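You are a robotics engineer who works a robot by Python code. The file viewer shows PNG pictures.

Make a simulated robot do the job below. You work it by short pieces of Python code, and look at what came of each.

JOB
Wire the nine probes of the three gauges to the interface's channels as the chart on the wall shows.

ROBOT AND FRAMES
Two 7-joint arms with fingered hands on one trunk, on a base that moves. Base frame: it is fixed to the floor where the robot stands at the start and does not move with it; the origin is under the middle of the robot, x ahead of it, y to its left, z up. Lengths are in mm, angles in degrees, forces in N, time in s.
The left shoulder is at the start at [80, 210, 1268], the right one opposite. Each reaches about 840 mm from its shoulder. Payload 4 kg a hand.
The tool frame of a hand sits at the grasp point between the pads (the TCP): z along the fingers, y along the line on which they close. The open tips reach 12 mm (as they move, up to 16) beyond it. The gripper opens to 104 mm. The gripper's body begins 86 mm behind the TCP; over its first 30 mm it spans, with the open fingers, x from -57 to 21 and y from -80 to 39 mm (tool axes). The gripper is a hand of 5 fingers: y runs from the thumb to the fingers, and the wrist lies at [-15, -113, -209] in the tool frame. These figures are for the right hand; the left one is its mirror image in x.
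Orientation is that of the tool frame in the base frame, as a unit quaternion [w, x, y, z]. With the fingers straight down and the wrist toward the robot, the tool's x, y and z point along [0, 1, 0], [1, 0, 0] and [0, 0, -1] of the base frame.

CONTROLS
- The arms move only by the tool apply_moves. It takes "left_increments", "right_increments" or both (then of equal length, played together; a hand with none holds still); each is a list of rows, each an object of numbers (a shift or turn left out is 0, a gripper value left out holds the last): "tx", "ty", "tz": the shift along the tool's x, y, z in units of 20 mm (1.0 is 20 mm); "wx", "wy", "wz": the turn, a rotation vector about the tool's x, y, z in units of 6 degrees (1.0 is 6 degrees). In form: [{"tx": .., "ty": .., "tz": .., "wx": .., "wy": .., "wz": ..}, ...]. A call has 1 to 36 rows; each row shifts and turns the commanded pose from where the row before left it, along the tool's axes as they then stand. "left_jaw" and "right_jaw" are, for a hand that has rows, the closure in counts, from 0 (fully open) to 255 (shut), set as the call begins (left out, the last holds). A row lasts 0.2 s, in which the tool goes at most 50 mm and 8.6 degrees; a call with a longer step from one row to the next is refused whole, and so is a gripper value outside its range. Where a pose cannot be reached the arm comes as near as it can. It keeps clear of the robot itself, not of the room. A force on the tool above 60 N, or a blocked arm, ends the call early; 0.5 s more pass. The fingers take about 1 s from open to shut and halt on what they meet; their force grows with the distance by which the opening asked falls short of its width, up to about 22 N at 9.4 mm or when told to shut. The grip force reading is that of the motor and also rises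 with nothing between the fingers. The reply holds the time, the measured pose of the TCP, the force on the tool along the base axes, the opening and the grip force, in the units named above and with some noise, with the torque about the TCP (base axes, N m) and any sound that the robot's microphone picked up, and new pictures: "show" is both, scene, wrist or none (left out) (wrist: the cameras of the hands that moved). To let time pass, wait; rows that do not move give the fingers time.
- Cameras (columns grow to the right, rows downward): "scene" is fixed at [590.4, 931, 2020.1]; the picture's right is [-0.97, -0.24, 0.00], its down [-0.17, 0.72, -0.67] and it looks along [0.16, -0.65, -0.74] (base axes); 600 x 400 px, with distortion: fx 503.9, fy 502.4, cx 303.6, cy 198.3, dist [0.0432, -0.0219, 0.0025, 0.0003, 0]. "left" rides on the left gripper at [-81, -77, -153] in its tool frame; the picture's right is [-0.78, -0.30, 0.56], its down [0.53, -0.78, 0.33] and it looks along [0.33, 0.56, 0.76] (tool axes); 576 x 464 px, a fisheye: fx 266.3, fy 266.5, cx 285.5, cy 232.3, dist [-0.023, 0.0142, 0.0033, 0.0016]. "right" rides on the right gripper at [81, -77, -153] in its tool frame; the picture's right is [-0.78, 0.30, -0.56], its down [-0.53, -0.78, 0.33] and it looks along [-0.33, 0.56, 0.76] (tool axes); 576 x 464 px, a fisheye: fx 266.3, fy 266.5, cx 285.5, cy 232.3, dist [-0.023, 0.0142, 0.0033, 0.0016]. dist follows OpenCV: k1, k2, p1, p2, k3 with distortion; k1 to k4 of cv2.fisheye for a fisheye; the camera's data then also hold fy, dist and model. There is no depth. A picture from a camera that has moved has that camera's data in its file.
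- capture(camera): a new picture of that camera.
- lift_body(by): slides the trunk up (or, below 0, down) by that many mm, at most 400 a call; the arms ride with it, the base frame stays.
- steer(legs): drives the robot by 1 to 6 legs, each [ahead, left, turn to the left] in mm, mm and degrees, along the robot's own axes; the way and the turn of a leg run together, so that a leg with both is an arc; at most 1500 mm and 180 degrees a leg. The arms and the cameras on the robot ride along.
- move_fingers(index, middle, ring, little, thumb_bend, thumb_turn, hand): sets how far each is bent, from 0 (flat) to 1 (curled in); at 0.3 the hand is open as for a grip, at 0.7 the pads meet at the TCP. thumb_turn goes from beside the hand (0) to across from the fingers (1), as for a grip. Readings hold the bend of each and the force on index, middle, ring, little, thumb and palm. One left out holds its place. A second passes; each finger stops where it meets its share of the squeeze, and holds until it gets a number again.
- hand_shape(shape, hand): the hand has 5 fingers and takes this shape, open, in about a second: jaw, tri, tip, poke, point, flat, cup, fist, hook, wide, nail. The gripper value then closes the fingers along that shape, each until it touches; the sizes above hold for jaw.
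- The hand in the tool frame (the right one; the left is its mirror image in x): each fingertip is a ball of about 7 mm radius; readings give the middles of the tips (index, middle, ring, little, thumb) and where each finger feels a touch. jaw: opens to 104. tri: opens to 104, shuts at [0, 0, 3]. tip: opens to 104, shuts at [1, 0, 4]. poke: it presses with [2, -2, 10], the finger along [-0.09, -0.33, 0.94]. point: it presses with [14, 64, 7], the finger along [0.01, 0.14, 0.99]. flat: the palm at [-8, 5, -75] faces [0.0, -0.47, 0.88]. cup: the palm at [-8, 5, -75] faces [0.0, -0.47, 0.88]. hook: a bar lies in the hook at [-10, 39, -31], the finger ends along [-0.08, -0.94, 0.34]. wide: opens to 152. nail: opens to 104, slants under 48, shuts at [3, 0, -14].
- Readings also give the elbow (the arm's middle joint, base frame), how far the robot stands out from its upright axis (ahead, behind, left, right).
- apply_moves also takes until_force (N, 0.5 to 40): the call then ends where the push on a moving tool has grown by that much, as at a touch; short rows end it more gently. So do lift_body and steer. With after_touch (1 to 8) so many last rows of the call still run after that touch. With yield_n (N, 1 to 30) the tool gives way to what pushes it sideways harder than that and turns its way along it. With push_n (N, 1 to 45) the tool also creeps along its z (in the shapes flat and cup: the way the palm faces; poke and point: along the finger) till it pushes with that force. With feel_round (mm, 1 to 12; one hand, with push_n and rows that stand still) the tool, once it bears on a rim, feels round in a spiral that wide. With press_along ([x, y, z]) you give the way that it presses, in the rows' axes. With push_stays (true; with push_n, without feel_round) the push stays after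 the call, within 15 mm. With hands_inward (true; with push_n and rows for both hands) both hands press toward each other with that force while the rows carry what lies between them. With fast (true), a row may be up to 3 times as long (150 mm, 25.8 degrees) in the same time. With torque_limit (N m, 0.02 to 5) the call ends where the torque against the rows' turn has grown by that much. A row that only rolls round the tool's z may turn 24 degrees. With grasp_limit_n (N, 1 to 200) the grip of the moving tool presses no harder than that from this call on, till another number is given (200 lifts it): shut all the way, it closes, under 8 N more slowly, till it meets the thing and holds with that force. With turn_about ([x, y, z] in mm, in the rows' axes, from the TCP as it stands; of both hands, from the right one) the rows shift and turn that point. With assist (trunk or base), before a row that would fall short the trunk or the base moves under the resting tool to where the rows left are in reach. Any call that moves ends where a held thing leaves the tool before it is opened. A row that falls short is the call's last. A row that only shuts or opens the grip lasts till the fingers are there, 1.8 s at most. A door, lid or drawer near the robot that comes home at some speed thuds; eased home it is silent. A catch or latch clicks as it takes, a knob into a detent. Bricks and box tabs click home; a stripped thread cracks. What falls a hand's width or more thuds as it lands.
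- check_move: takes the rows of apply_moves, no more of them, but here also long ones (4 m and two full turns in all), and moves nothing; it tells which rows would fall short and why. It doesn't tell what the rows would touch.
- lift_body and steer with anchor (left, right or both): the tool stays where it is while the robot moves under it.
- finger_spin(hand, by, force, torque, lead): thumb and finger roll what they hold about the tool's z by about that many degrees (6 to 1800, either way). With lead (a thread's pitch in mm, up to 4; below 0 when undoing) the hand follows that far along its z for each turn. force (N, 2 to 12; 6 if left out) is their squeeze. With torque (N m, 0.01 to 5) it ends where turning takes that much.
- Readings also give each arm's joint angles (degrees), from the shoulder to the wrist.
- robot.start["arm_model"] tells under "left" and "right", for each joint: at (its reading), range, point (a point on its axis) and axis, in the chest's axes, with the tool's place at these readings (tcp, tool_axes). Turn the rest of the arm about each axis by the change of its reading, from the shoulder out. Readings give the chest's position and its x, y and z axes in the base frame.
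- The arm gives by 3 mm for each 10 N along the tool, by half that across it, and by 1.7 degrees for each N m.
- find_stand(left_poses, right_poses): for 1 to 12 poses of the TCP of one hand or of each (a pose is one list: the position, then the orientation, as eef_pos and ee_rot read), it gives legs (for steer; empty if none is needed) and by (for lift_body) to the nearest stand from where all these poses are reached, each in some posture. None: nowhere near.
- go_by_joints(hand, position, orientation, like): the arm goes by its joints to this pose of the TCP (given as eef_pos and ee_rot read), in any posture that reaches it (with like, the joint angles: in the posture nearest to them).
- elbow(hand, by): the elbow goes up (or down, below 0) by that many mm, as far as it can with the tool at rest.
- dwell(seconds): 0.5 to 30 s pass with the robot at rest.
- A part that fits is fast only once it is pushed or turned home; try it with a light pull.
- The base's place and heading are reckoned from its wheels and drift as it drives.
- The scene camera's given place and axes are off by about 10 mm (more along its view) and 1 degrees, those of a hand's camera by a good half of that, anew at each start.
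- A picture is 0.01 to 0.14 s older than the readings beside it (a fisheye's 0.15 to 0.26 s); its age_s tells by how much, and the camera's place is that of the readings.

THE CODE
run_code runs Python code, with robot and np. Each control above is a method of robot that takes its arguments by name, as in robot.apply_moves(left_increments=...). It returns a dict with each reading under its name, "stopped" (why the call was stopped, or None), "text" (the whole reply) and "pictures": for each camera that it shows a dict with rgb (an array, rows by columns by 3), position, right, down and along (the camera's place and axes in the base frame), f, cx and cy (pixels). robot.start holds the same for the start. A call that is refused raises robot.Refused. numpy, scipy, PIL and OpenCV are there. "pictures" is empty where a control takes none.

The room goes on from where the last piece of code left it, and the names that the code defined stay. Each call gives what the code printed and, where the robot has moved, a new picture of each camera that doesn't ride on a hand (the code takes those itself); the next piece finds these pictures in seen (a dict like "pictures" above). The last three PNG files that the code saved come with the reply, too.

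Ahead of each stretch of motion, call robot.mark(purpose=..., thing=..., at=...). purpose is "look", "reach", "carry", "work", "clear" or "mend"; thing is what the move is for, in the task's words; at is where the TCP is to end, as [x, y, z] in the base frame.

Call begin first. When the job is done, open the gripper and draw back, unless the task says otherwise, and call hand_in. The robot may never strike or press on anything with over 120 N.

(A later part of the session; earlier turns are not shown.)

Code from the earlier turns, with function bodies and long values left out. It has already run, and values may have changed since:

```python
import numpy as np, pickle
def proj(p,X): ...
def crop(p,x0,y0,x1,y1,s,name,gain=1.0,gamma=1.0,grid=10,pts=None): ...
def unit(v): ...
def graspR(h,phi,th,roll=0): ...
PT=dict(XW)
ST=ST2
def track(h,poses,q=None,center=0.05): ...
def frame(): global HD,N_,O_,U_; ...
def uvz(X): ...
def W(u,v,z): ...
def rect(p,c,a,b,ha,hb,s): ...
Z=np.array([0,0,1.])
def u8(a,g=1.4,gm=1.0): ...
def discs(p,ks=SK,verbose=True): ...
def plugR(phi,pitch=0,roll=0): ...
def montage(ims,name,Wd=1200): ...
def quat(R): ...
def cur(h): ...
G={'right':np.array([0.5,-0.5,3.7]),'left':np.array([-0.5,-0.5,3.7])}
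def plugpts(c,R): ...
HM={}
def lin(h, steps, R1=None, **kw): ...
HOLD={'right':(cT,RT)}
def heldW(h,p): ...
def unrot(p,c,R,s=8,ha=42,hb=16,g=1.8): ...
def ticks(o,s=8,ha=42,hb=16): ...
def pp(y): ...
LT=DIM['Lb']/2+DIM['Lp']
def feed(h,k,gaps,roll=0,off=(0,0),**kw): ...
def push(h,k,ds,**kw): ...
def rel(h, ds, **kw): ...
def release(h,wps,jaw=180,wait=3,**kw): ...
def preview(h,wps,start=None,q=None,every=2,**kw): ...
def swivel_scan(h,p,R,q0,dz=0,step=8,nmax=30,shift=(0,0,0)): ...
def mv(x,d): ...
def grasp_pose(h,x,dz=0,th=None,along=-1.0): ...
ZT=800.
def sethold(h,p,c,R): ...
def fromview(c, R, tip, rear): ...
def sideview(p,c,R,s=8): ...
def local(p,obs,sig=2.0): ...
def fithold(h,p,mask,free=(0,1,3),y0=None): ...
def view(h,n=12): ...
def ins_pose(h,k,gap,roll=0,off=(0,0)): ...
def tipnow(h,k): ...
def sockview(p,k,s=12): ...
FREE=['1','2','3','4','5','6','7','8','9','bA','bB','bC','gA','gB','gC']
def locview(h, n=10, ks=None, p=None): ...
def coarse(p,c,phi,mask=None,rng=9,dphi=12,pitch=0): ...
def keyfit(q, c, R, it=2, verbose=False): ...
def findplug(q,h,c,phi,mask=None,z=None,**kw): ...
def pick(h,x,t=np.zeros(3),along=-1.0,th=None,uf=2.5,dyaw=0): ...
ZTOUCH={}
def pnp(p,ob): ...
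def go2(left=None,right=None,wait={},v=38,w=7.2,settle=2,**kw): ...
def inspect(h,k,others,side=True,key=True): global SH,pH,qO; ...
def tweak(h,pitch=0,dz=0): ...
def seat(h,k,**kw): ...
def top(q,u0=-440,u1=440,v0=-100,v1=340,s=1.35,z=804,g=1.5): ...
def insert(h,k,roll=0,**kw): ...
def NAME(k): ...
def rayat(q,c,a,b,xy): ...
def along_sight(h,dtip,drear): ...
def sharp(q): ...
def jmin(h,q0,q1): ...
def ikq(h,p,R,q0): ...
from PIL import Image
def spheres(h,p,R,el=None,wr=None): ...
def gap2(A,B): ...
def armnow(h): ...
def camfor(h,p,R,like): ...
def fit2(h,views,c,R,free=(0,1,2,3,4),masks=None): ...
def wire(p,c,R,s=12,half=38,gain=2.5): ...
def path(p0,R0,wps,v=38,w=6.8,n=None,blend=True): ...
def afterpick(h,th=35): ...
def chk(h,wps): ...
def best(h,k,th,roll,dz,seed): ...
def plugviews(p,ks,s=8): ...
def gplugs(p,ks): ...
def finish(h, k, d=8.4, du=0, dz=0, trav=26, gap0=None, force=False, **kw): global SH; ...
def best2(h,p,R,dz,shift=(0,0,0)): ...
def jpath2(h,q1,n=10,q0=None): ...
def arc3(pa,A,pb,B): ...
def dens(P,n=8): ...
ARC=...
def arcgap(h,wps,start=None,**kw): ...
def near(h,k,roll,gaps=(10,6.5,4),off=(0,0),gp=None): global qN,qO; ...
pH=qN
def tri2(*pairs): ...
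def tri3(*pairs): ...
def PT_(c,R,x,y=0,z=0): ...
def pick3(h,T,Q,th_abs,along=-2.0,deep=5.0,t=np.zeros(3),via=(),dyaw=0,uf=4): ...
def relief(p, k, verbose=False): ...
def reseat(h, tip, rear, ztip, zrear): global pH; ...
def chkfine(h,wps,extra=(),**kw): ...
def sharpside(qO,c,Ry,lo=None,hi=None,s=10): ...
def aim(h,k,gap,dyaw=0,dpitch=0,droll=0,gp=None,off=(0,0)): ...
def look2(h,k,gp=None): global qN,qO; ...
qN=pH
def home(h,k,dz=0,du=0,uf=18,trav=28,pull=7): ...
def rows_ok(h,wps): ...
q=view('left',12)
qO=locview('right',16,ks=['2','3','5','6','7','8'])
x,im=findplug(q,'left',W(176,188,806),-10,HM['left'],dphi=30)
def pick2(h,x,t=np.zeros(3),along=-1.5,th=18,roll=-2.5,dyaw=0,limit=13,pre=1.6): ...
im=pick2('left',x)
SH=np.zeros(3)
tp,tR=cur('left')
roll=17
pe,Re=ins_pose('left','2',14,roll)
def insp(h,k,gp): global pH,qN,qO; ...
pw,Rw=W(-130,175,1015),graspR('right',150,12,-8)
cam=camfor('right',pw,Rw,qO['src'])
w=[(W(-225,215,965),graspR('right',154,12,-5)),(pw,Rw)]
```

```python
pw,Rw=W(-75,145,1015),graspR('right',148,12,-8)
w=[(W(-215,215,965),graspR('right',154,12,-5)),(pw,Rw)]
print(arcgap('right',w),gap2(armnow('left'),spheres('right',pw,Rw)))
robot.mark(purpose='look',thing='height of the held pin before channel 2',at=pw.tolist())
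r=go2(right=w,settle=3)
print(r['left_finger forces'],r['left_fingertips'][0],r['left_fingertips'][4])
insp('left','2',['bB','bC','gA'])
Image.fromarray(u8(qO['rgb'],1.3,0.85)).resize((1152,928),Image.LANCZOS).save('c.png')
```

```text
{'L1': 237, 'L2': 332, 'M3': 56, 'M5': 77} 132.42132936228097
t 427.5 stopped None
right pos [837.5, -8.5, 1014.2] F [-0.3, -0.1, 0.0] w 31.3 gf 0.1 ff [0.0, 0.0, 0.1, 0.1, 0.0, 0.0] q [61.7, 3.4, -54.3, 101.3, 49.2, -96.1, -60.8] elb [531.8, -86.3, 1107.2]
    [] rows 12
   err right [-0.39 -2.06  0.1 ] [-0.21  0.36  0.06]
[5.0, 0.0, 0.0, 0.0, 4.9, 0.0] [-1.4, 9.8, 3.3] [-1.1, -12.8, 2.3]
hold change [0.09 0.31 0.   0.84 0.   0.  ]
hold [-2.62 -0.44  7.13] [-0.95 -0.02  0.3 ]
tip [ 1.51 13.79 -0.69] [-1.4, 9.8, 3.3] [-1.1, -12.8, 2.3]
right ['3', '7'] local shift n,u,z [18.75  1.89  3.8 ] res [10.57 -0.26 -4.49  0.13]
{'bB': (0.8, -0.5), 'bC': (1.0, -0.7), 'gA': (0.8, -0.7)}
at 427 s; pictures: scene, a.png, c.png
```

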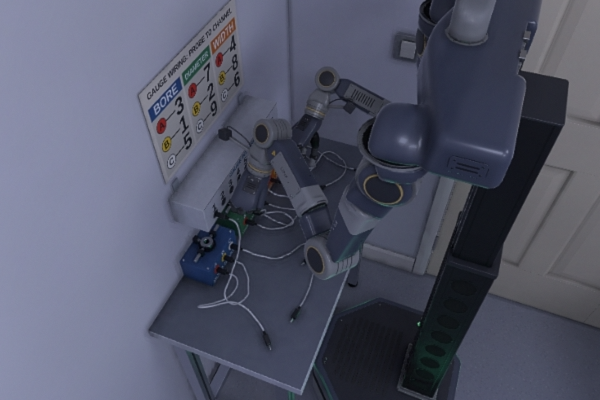

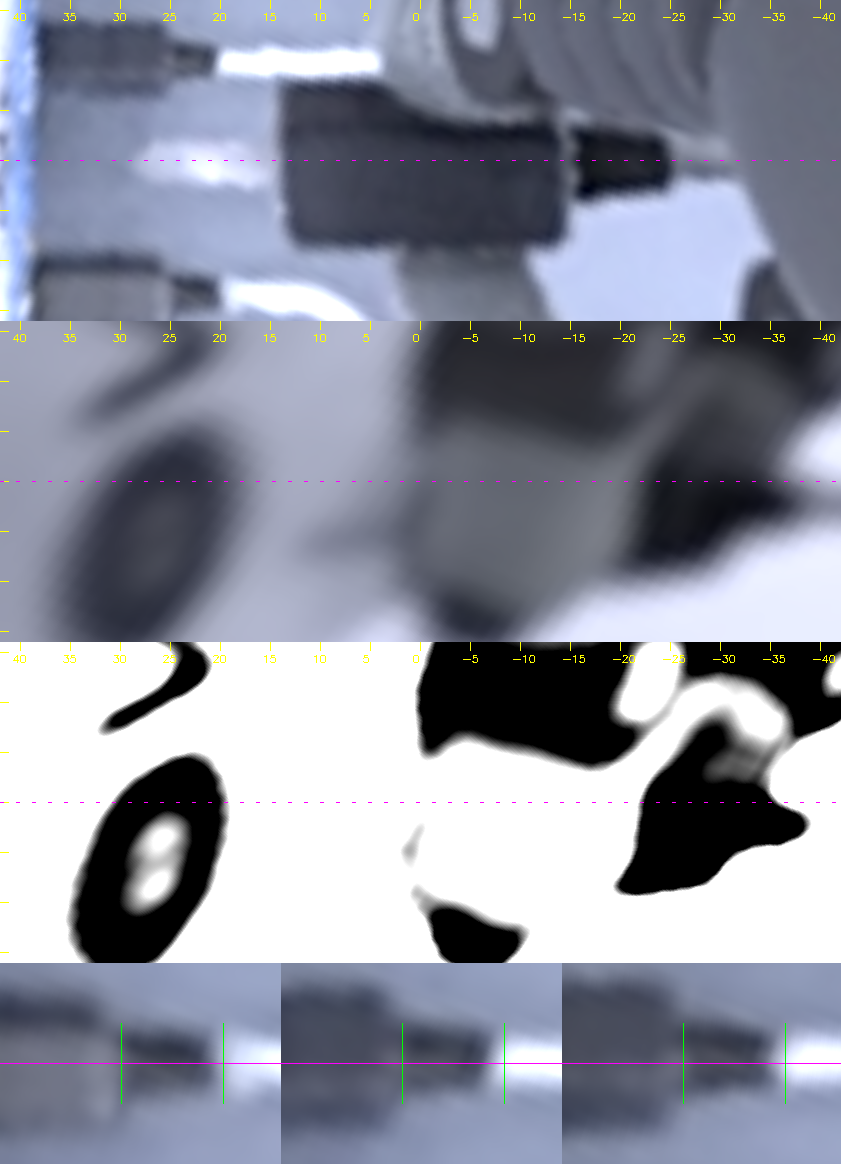

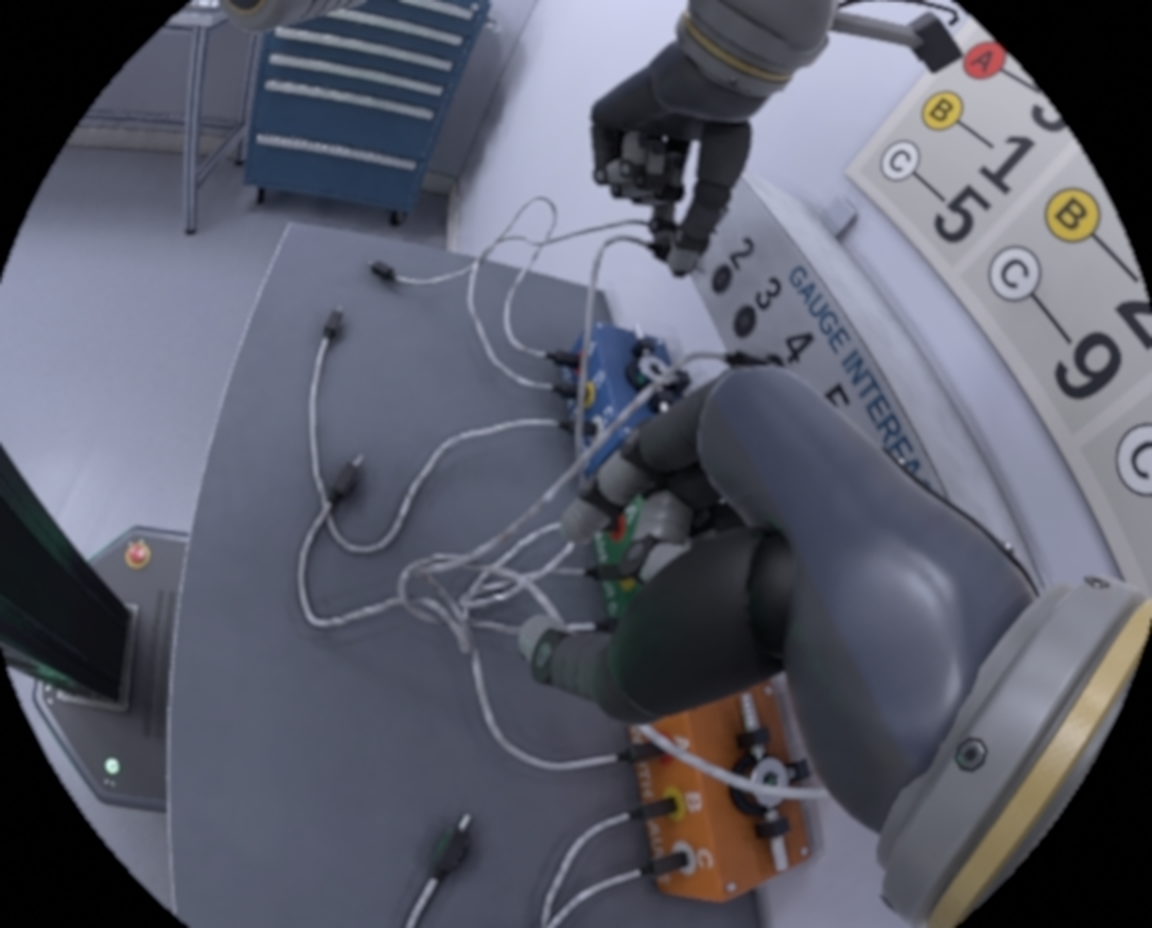

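```python
KS=['2','3']
def look2(h,k,gp=None):
    global qN,qO
    qN=view(h,16); c,R=heldW(h,qN['src']); qO=locview('left' if h=='right' else 'right',32,ks=KS)
    I=rect(qO,c-SH,-N_,-Z,42,16,10).mean(2); m=np.median(I[60:260,130:230])
    ims=[ticks(unrot(qN,c,R,s=10,g=2.2),10),sideview(qO,c-SH,plugR(HD),10),ticks(np.repeat((np.clip((I-0.55*m)/(0.55*m),0,1)*255).astype(np.uint8)[...,None],3,2).copy(),10)]
    if gp: ims.append(gplugs(qN,gp)); print({x:tuple(map(float,relief(qN,x))) for x in gp})
    montage(ims,'a.png')
    # where the hole should show in the side picture
    d=PT[k]-qO['position']; X=qO['position']+d*(((c-SH-qO['position'])@U_)/(d@U_)); print('hole in side picture at',((X-c+SH)@N_).round(1),(X-c+SH)[2].round(1),' model tip z',(R[2,0]*LT).round(1))
SH=N_*0.9+U_*0.0; look2('left','2',['bB','bC','gA']); print(tipnow('left','2'))
```

```text
right ['2', '3'] local shift n,u,z [ 1.36 -1.2  -0.77] res [-0.07 -0.08  0.04  0.04]
{'bB': (0.8, -0.5), 'bC': (1.0, -0.7), 'gA': (0.8, -0.7)}
hole in side picture at 42.5 0.1  model tip z -0.1
[ 1.51 14.69 -0.69]
at 427 s; pictures: a.png
```

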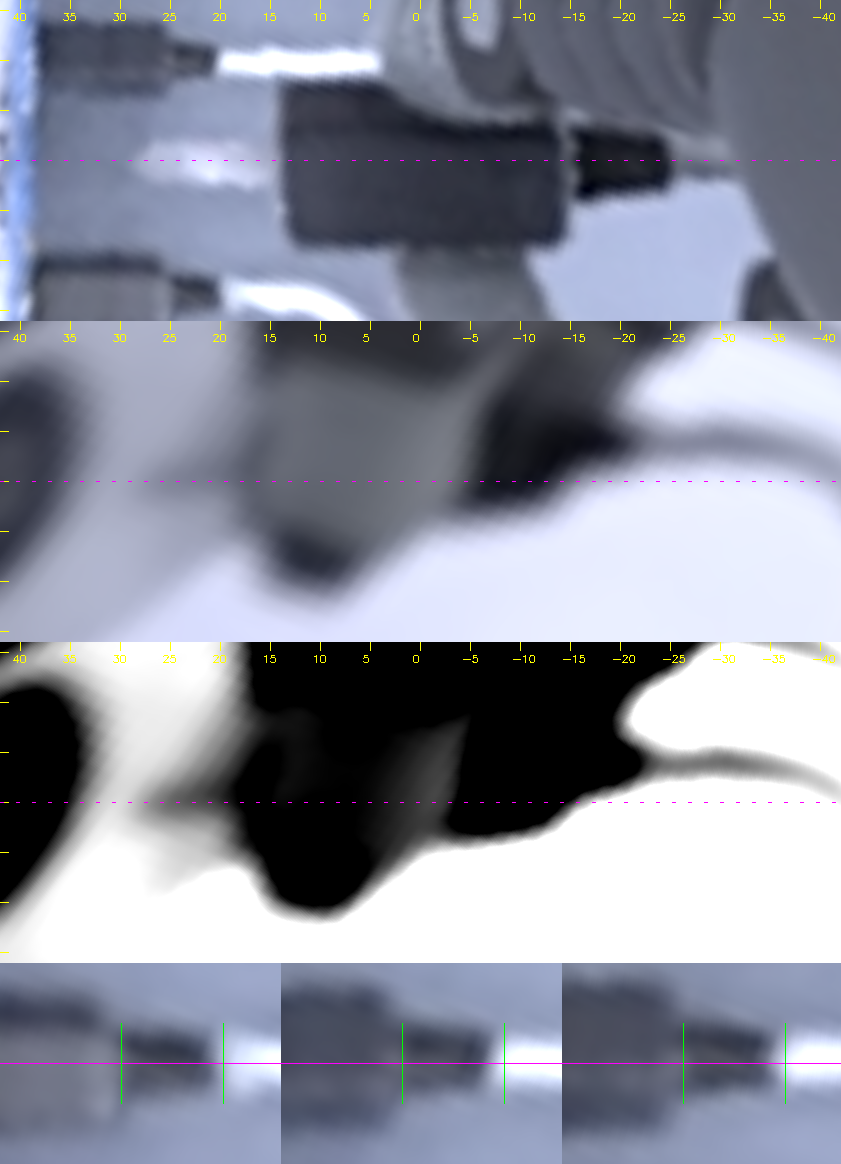

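```python
reseat('left',(28,0.3),(-24.8,0.4),-0.3,4.0); print(tipnow('left','2'))
robot.mark(purpose='work',thing='push the plug into socket '+NAME('2'),at=(cur('left')[0]+N_*28).tolist())
aim('left','2',4.5,dpitch=4,dyaw=-1,gp=['bB','bC','gA'])
```

```text
hold [-3.69 -0.88  5.42] [-0.93  0.01  0.38]
axis n,u,z [ 1.    0.03 -0.08]
[ 1.82 14.27 -0.84]
t 428.6 stopped None
left pos [970.9, 186.1, 1033.2] F [-0.3, -0.7, -0.1] w 7.1 gf 6.2 ff [5.0, 0.0, 0.1, 0.0, 5.0, 0.1] q [-1.4, 19.5, -35.2, 94.5, -19.4, -109.0, 128.7] elb [686.3, 335.3, 1121.7]
tip [-0.2   4.28  0.68] [-1.4, 9.8, 3.3] [-1.1, -12.8, 2.3]
right ['2', '3'] local shift n,u,z [ 2.29 -1.2  -0.44] res [-0.08 -0.12  0.04  0.08]
{'bB': (-0.0, -0.4), 'bC': (-0.0, -1.1), 'gA': (-0.0, -0.6)}
hole in side picture at 30.9 -0.8  model tip z -0.3
at 429 s; pictures: scene, a.png
```

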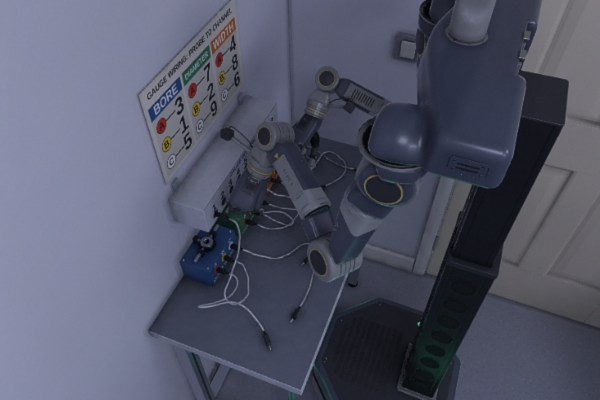

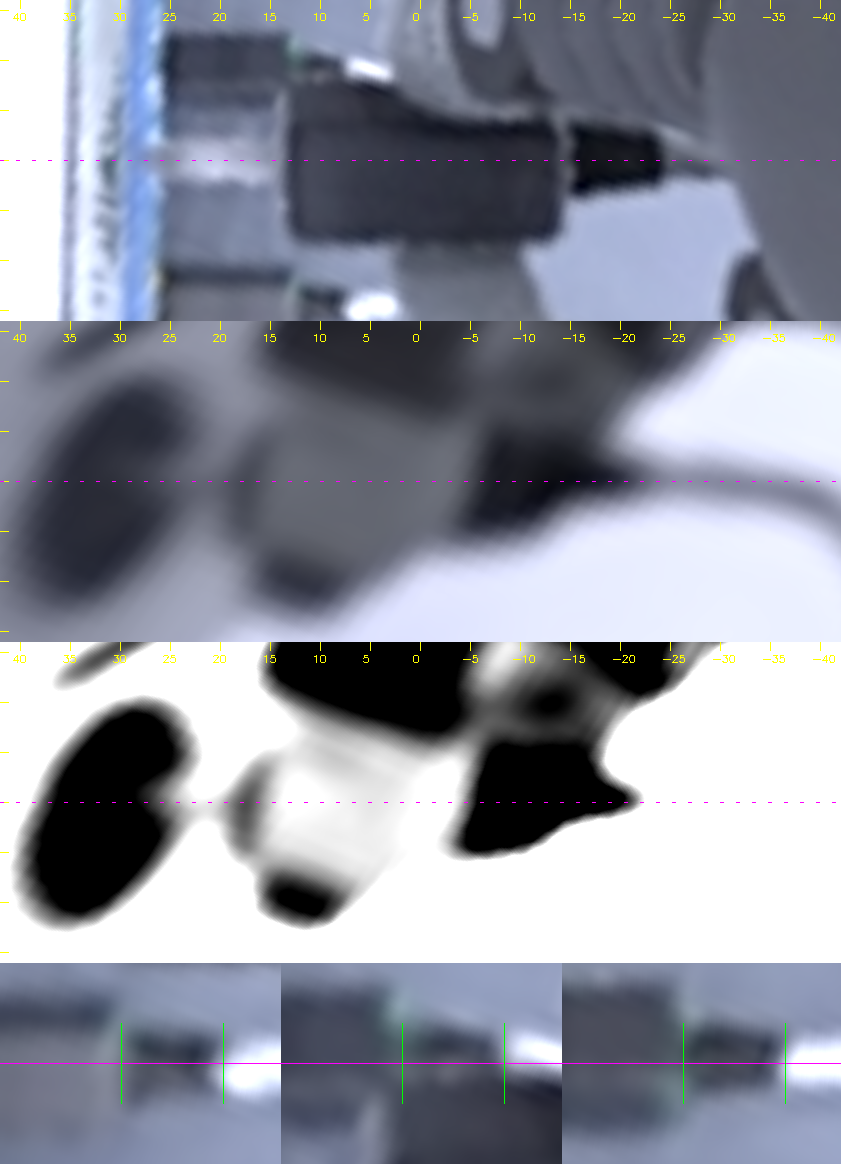

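```python
def finish(h,k,d=8.4,du=0,dz=0,trav=26,gap0=None,**kw):
    global SH
    if gap0 is not None: SH=SH+N_*(gap0-tipnow(h,k)[1])
    o='left' if h=='right' else 'right'
    n=int(round(d/1.4)); ds=[(d/n,du if i==0 else 0,dz if i==0 else 0) for i in range(n)]
    r=rel(h,ds,until_force=3.5); g=tipnow(h,k)[1]; print('gap',g,r[h+'_fingertips'][0],r[h+'_fingertips'][4]); p=view(h,8); ims=[sockview(p,k,10)]
    if g<-2.0 or not r['stopped']:
        ok,im=seat(h,k,trav=trav,pull=8,**kw); ims.append(im); print(ST[h+'_fingertips'][0],ST[h+'_fingertips'][4])
        if ok and k in FREE: FREE.remove(k)
    else: ok=False; print('NOT IN')
    qo=view(o,12); qo['position']=qo['position']-qO['t']; ims.append(sideview(qo,PT[k]-N_*13.3,plugR(HD),10))
    montage(ims,'a.png'); return ok
ok=finish('left','2',10.0,du=0.1,dz=-1.0,gap0=3.9,trav=24)
```

```text
t 430.7 stopped stopped in row 7 (left hand): the force on the tool changed by as much as was asked; the commanded pose now lies on the row's line, as far along as the tool got
left pos [976.3, 185.2, 1032.4] F [-2.0, 1.7, -1.2] w 8.1 gf 10.2 ff [10.0, 0.0, 0.1, 0.1, 8.9, 0.1] q [-1.7, 20.8, -34.6, 92.9, -18.7, -108.6, 128.6] elb [692.1, 334.7, 1125.3]
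   F n,u,z [-2.19  1.44 -1.2 ] tcp [ 132.79   28.91 1032.96] ["stopped in row 7 (left hand): the force on the tool changed by as much as was asked; the commanded pose now lies on the row's line, as far along as the tool got"]
gap -2.870082253168881 [-1.6, 9.0, 3.8] [-0.8, -12.7, 3.9]
t 434.5 stopped None
left pos [990.6, 183.4, 1032.7] F [-7.9, 1.9, -1.6] w 5.7 gf 21.8 ff [21.8, 0.0, 0.0, 0.0, 20.9, 0.0] q [-2.3, 23.2, -33.5, 89.7, -17.4, -107.7, 128.4] elb [703.9, 331.9, 1130.3]
   F n,u,z [-8.07  0.92 -1.6 ] tcp [ 133.45   15.87 1032.26] ['heard: snap']
   tip [ -0.1  -15.9   -0.86] [-8.09, 1.58, -1.02]
t 435.4 stopped None
left pos [989.2, 183.7, 1032.2] F [1.1, 0.4, -3.4] w 5.6 gf 22.3 ff [21.6, 0.0, 0.0, 0.1, 20.0, 0.0] q [-2.2, 22.5, -33.7, 90.8, -18.0, -107.8, 128.4] elb [698.1, 334.6, 1125.4]
   F n,u,z [ 1.04  0.53 -3.4 ] tcp [ 132.74   16.45 1033.38] []
SNAP
[-0.6, 10.3, 3.6] [2.5, -10.6, 2.9]
at 435 s; pictures: scene, a.png
```

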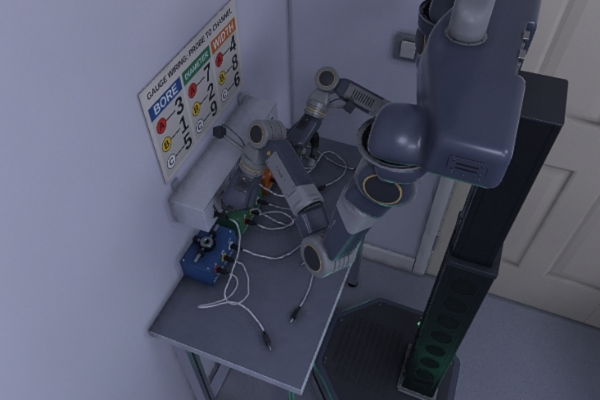

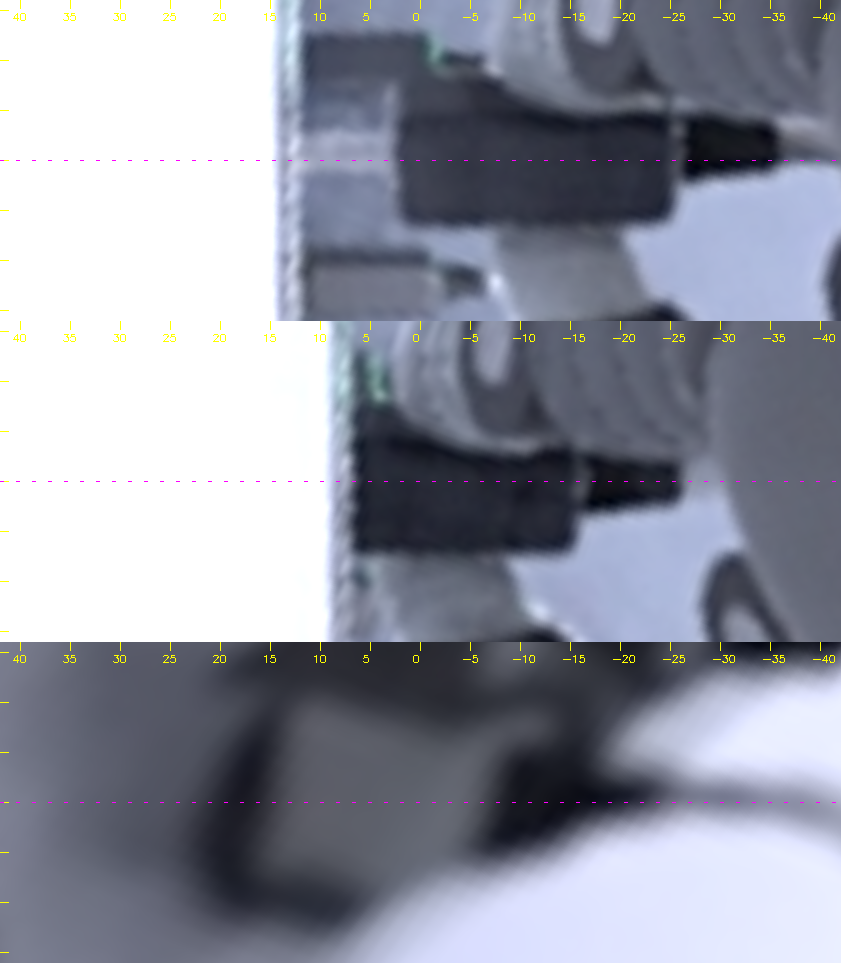

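```python
r=rel('left',[(-1.2,0,0.3),(-0.8,0,0.2),(0,0,0),(0,0,0)]); print(r['left_mean force'])
sc=view('scene',16)
a=crop(q,200,150,260,200,10,None,gain=1.6,gamma=0.9,grid=10); b=crop(sc,250,322,286,352,16.66,None,gain=2.2,gamma=0.9,grid=5); c_=crop(qO,170,115,230,165,10,None,gain=1.7,gamma=0.9,grid=10)
Image.fromarray(np.hstack([a[:499],b[:499],c_[:499]])).save('a.png')
```

```text
t 436.3 stopped None
left pos [988.8, 183.7, 1032.6] F [5.2, 0.7, -3.8] w 5.6 gf 22.1 ff [22.1, 0.1, 0.0, 0.0, 20.1, 0.0] q [-2.2, 22.3, -33.7, 91.1, -18.2, -107.9, 128.5] elb [699.1, 333.5, 1126.5]
   F n,u,z [ 5.08  1.33 -3.8 ] tcp [ 132.33   16.25 1033.22] []
[3.77, 0.39, -3.87]
at 436 s; pictures: scene, a.png
```

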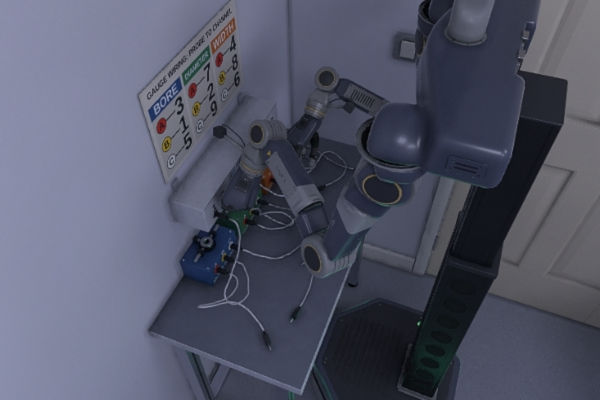

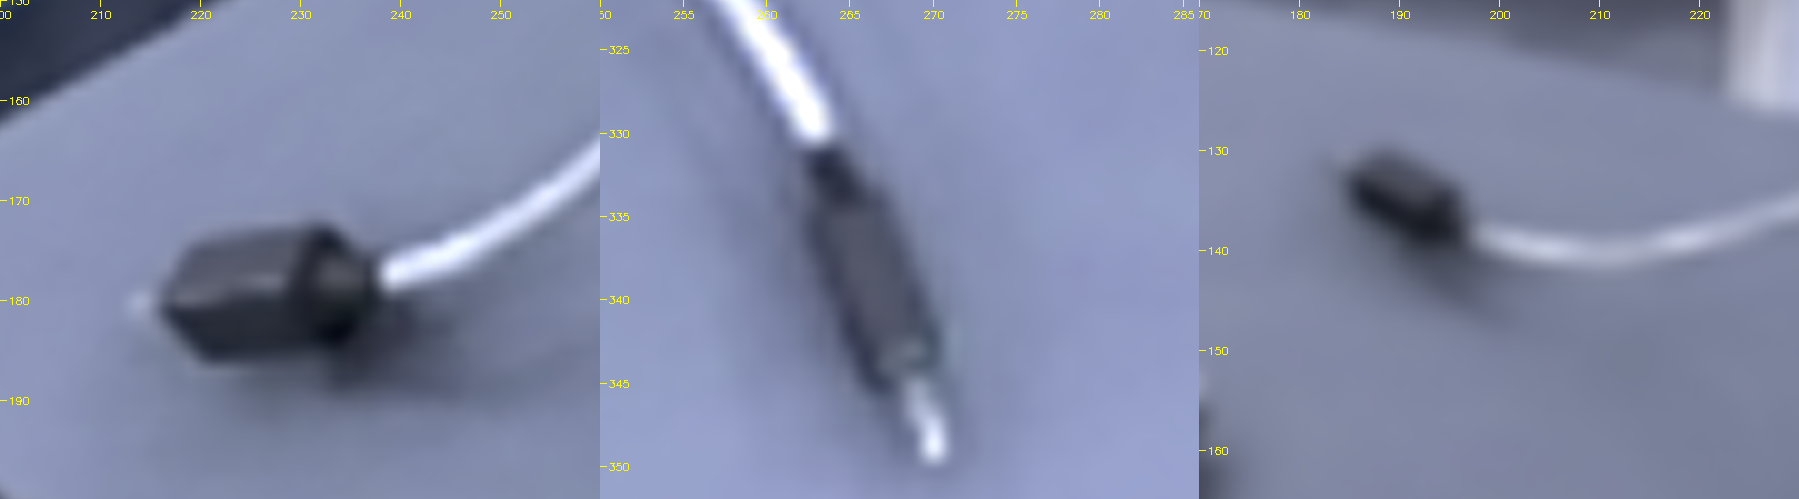

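```python
T2=tri2((q,(213.3,180.3)),(sc,(270.2,349.8))); Q2=tri2((q,(238,177.6)),(sc,(263.1,330.7)),(qO,(197,138.3))); print(uvz(T2),uvz(Q2),np.linalg.norm(T2-Q2))
ax=unit(T2-Q2); ph2=np.degrees(np.arctan2(ax[1],ax[0])); pit2=np.degrees(np.arcsin(ax[2])); print(ph2,pit2)
ARC['M4']=dens([W(132,37,1029),W(130,70,1020),W(110,90,960),W(70,80,880),W(40,80,835)])
c2=(T2+Q2)/2-ax*1.75; tp,tR=cur('left'); th=6
gR=graspR('left',ph2,th,-2.5); gp=c2+Z*5; hov=gp+Z*34+plugR(ph2)[:,1]*-5
wl=[(tp-N_*14-tR[:,2]*26,tR),(W(215,160,1060),graspR('left',-65,14,12)),(W(320,215,965),graspR('left',-150,10,3)),(hov+Z*25+plugR(ph2)[:,0]*10,graspR('left',ph2+15,th)),(hov,gR)]
print(chkfine('left',wl,[(gp-Z*8,gR)],w=8.9),arcgap('left',wl[1:],start=wl[0])); qq=preview('left',wl,every=4,w=8.9)
```

```text
[[365.49 221.45 802.48]] [[330.75 187.92 813.91]] 49.61821824050064
126.98440336192004 -13.318638658994121
(30, 'every row is in reach') {'L1': 18, 'L2': 42, 'M3': 226, 'M5': 87, 'M4': 24}
[ 135.   28. 1048.] [  -4.   21.  -31.   94.  -20. -110.  126.] 0.0 [ 693.  330. 1126.] (19, 'iface', 0)
[ 173.  109. 1059.] [  4.  -1. -27. 120. -24. -99.  85.] 0.0 [ 577.  349. 1112.] (87, 'iface', 1)
[ 219.  163. 1060.] [ 14. -15. -11. 131.  -3. -88.  30.] 0.0 [ 505.  331. 1127.] (123, 'iface', 1)
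[ 266.  193. 1033.] [ 18. -16.  13. 124.  30. -89. -25.] 0.0 [ 502.  316. 1128.] (147, 'iface', 2)
[308. 212. 984.] [  15.   -6.   29.  106.   39. -104.  -70.] 0.0 [ 552.  323. 1116.] (170, 'table', 0)
[335. 215. 939.] [  74.    7.  -33.   87.   35. -113. -103.] 0.0 [ 597.  359. 1112.] (127, 'table', 0)
[355. 210. 892.] [  70.   18.  -47.   69.   36. -112. -129.] 0.0 [ 624.  417. 1123.] (80, 'table', 0)
[350. 200. 848.] [  59.   28.  -62.   52.   44. -105. -146.] 0.0 [ 669.  455. 1144.] (36, 'table', 0)
every row is in reach
at 436 s; pictures: scene
```

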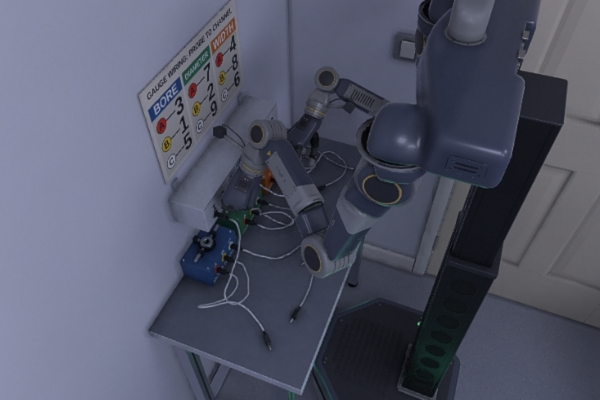

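```python
th=12; gR=graspR('left',ph2,th,-2.5)
wl=[(tp-N_*14-tR[:,2]*26,tR),(W(215,160,1060),graspR('left',-65,14,12)),(W(320,215,965),graspR('left',-150,12,3)),(hov+Z*25+plugR(ph2)[:,0]*10,graspR('left',ph2+15,th)),(hov,gR)]
print(chkfine('left',wl,[(gp-Z*8,gR)],w=8.9),arcgap('left',wl[1:]+[(gp,gR)],start=wl[0]))
robot.mark(purpose='reach',thing='free plug of the BORE probe A lead',at=gp.tolist())
r=go2(left=wl,wait={'left':3},w=8.9,settle=3,left_jaw=185,fast=True)
q=view('left',12); qO=locview('right',16,ks=['3'])
R2_=plugR(ph2,pit2)
montage([ticks(unrot(q,c2,R2_,s=10,g=1.8),10),sideview(qO,c2,R2_,10)],'a.png')
Image.fromarray(u8(q['rgb'],1.3,0.9)).resize((1152,928),Image.LANCZOS).save('b.png')
```

```text
(30, 'every row is in reach') {'L1': 18, 'L2': 12, 'M3': 226, 'M5': 87, 'M4': 24}
t 446.0 stopped None
left pos [830.1, 421.7, 848.3] F [0.2, 0.4, 0.2] w 27.8 gf 0.0 ff [0.1, 0.0, 0.0, 0.0, 0.1, 0.0] q [50.9, 26.0, -50.1, 50.1, 33.2, -108.1, -143.7] elb [673.6, 431.4, 1135.5]
    [] rows 35
   err left [-2.77  1.52  1.24] [0.33 0.27 0.15]
at 446 s; pictures: scene, a.png, b.png
```

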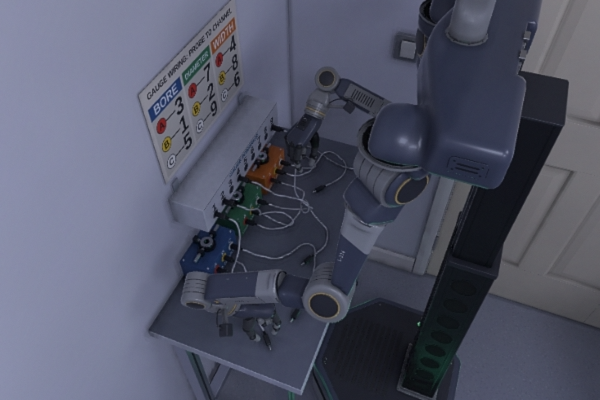

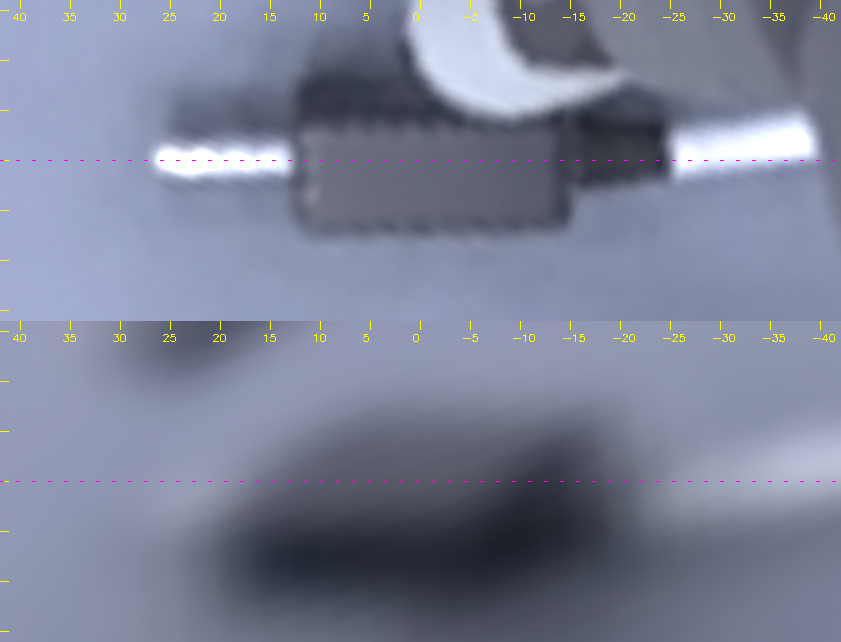

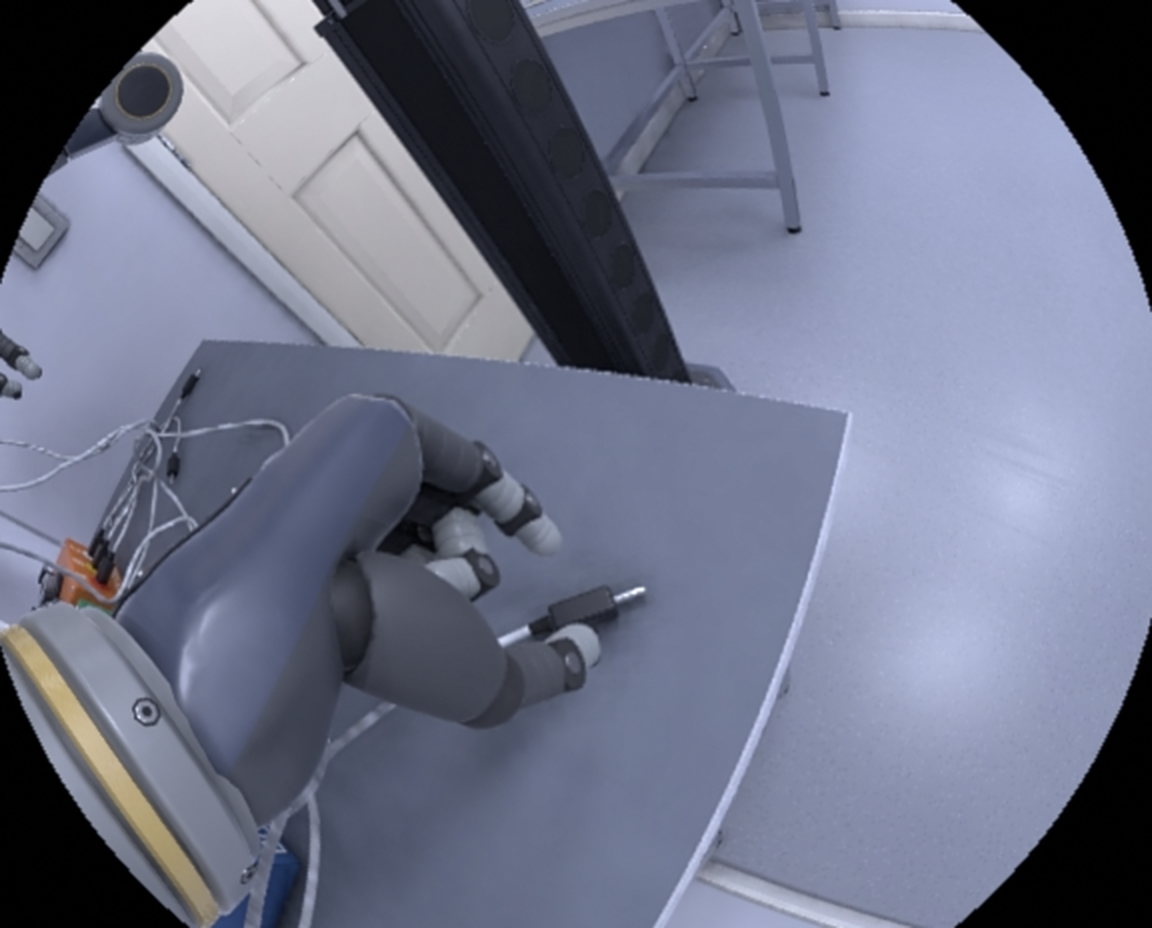

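```python
c2=c2+R2_@np.array([-1.2,-0.5,0]); x=np.r_[c2,ph2+0.5,0]
im=pick2('left',x,th=12,along=-2)
if im is not None:
    p=view('left'); sethold('left',p['src'],c2,R2_); c,R=fithold('left',p,HM['leftC']); sethold('left',p['src'],c,R)
    qO=locview('right',16,ks=['3']); montage([ticks(unrot(p,c,R,s=10),10),sideview(qO,c,R,10)],'a.png')
    SH=np.zeros(3); tp,tR=cur('left'); roll=16; pe,Re=ins_pose('left','3',14,roll); cands={}
    for i,(a,b,c_) in enumerate((((385,290,835,-215),(300,300,915,-140),(150,170,1020,-55)),((380,270,835,-220),(280,250,930,-135),(140,150,1022,-50)),((385,260,840,-225),(300,220,960,-140),(150,150,1030,-55)))):
        w=[(tp+Z*12+plugR(ph2)[:,0]*20,tR),(W(*a[:3]),graspR('left',a[3],14)),(W(*b[:3]),graspR('left',b[3],18,6)),(W(*c_[:3]),graspR('left',c_[3],22,roll-2)),(pe,Re)]
        cands[i]=w; print(i,chkfine('left',w,[ins_pose('left','3',-24,roll)],w=8.9,v=36),arcgap('left',w[1:],start=w[0]))
```

```text
t 448.8 stopped stopped in row 10 (left hand): the force on the tool changed by as much as was asked; the commanded pose now lies on the row's line, as far along as the tool got
left pos [832.6, 415.3, 812.5] F [0.0, -0.2, 1.0] w 27.9 gf 0.0 ff [0.0, 0.0, 0.1, 0.0, 1.6, 0.1] q [45.3, 27.7, -48.9, 40.0, 35.5, -100.0, -145.6] elb [691.3, 430.6, 1141.4]
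   tcp [833.59 415.98 813.73] last aim [832.9  414.69 806.23]
   touch height over aim 1.495616097172956
t 450.7 stopped None
left pos [833.8, 415.9, 812.7] F [0.5, 1.3, 2.5] w 7.1 gf 12.7 ff [12.2, 0.0, 0.0, 0.0, 14.6, 0.0] q [45.0, 27.8, -48.8, 39.6, 35.7, -99.8, -145.7] elb [692.1, 431.6, 1143.1]
   F n,u,z [0.34 1.35 2.5 ] tcp [345.76 198.41 812.59] []
   touch [[-1.1, 4.2, 4.6], None, None, None, [0.3, -12.0, 4.0]] tips [-1.0, 8.1, 4.0] [0.5, -14.7, 2.6]
hold [-0.21 -0.47  6.16] [-0.98 -0.07  0.2 ]
hold change [ 0.52 -0.7   0.    2.06  0.    0.  ]
hold [-0.68 -1.21  6.23] [-0.98 -0.03  0.2 ]
hold [-2.35  2.24  4.38] [-0.91 -0.01  0.42]
hold change [ 0.37 -4.36  0.    4.27  0.    0.  ]
hold [-2.71 -2.12  4.38] [-0.9   0.06  0.43]
0 (29, 'every row is in reach') {'L1': 44, 'L2': 45, 'M3': 173, 'M5': 33, 'M4': 3}
1 (29, 'every row is in reach') {'L1': 44, 'L2': 46, 'M3': 173, 'M5': 33, 'M4': 4}
2 (30, 'every row is in reach') {'L1': 44, 'L2': 49, 'M3': 174, 'M5': 33, 'M4': 3}
at 451 s; pictures: scene, a.png
```

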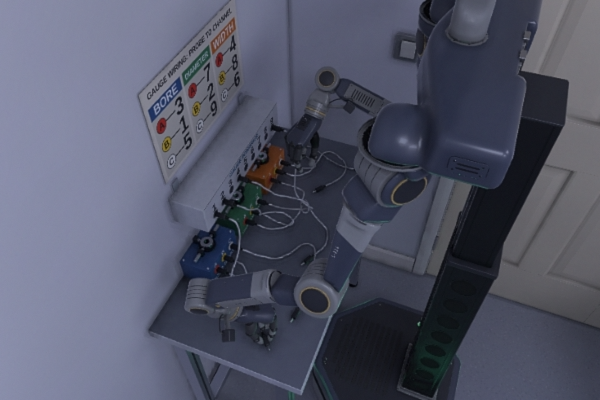

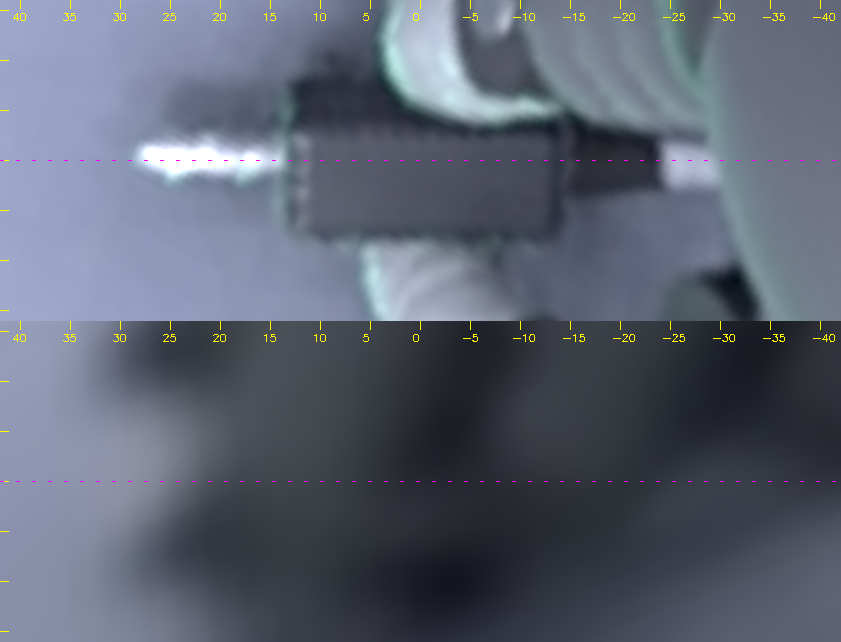

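```python
def nbgap(h,k,roll):
    p,R=ins_pose(h,k,-17,roll); X,rad=spheres(h,p,R); out={}
    for j in (str(int(k)-1),str(int(k)+1)):
        if j in PT and j not in FREE:
            Pn=dens([PT[j]-N_*2,PT[j]-N_*28,PT[j]-N_*55],10); rr=np.r_[np.full(10,7.3),np.full(10,3)]
            D=np.linalg.norm(X[:,None]-Pn[None],axis=2)-rad[:,None]-rr[None]; out[j]=(round(D.min()),int(D.min(1).argmin()))
    return out
for roll in (6,10,14):
    pe,Re=ins_pose('left','3',14,roll)
    w=[(tp+Z*12+plugR(ph2)[:,0]*20,tR),(W(385,285,835),graspR('left',-217,14)),(W(290,290,920),graspR('left',-138,18,4)),(W(135,175,1025),graspR('left',-52,22,roll)),(pe,Re)]
    cands[roll]=w; print(roll,nbgap('left','3',roll),chkfine('left',w,[ins_pose('left','3',-24,roll)],w=8.9,v=36),arcgap('left',w[1:],start=w[0]))
```

```text
6 {'2': (9, 0), '4': (17, 8)} (29, "left hand would fall short: row 21, 22, 23, 24, 25, 26, 27, 28, 29 (row 21: the arm would meet the robot's body; short by 14.0 mm and 5.0 degrees; another postu") {'L1': 52, 'L2': 45, 'M3': 165, 'M5': 28, 'M4': 6}
10 {'2': (9, 0), '4': (19, 8)} (29, 'every row is in reach') {'L1': 49, 'L2': 46, 'M3': 167, 'M5': 30, 'M4': 6}
14 {'2': (10, 0), '4': (22, 8)} (29, 'every row is in reach') {'L1': 46, 'L2': 46, 'M3': 170, 'M5': 32, 'M4': 6}
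at 451 s; pictures: scene
```

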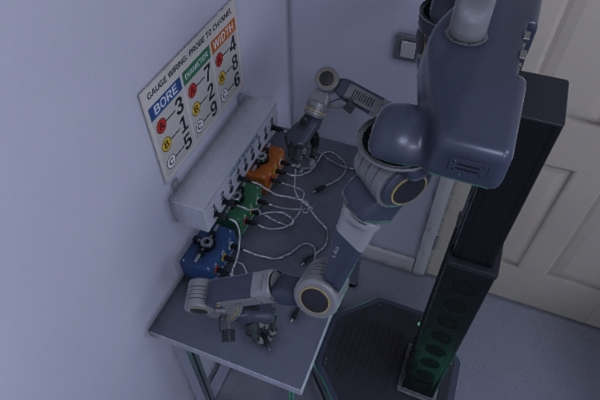

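```python
roll=14; w=cands[14]; pe,Re=w[-1]; RS=armnow('right')
Ps=path(tp,tR,w,w=8.9,v=36); T=track('left',Ps); g=min(gap2(RS,spheres('left',p,R,t[2],t[3])) for (p,R),t in zip(Ps,T)); print('gap to right arm',g)
assert g>40
robot.mark(purpose='carry',thing='BORE probe A lead to '+NAME('3'),at=pe.tolist())
r=go2(left=w,w=8.9,v=36,settle=3,fast=True)
KS=['3']
def locview(h,n=10,ks=None,p=None):
    p=view(h,n) if p is None else p; ob=discs(p,FREE if ks is None else ks,verbose=False); q=dict(p); q['t']=np.zeros(3)
    if len(ob)>=1: print(h,list(ob),end=' '); t=local(p,ob); q['position']=p['position']-t; q['t']=t
    return q
insp('left','3',['bC','gA','gB'])
Image.fromarray(u8(qO['rgb'],1.3,0.85)).resize((1152,928),Image.LANCZOS).save('c.png')
Image.fromarray(u8(qN['rgb'],1.2,0.9)).resize((1152,928),Image.LANCZOS).save('b.png')
```

```text
gap to right arm 88.27406413465448
t 459.8 stopped None
left pos [953.6, 143.5, 1030.6] F [-0.8, 0.2, 0.0] w 9.7 gf 5.7 ff [5.3, 0.0, 0.0, 0.0, 5.1, 0.0] q [88.3, -36.4, -102.4, 92.4, -64.8, -81.0, 108.1] elb [551.2, 175.2, 1167.0]
    [] rows 31
   err left [-3.33 -1.03 -1.43] [0.01 0.26 0.11]
hold change [-0.35 -0.92  0.    0.59  0.    0.  ]
hold [-2.46 -3.05  4.22] [-0.9   0.07  0.43]
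tip [-1.99 17.53 -1.42] [-1.0, 8.1, 4.0] [-1.4, -14.4, 3.4]
right ['3'] local shift n,u,z [ 1.07 -2.03 -0.81] res [-0.01 -0.03]
{'bC': (-0.8, -0.7), 'gA': (-1.5, 0.8), 'gB': (-1.2, 0.0)}
hole in side picture at 42.2 2.6  model tip z -0.2
at 460 s; pictures: scene, a.png, c.png, b.png
```

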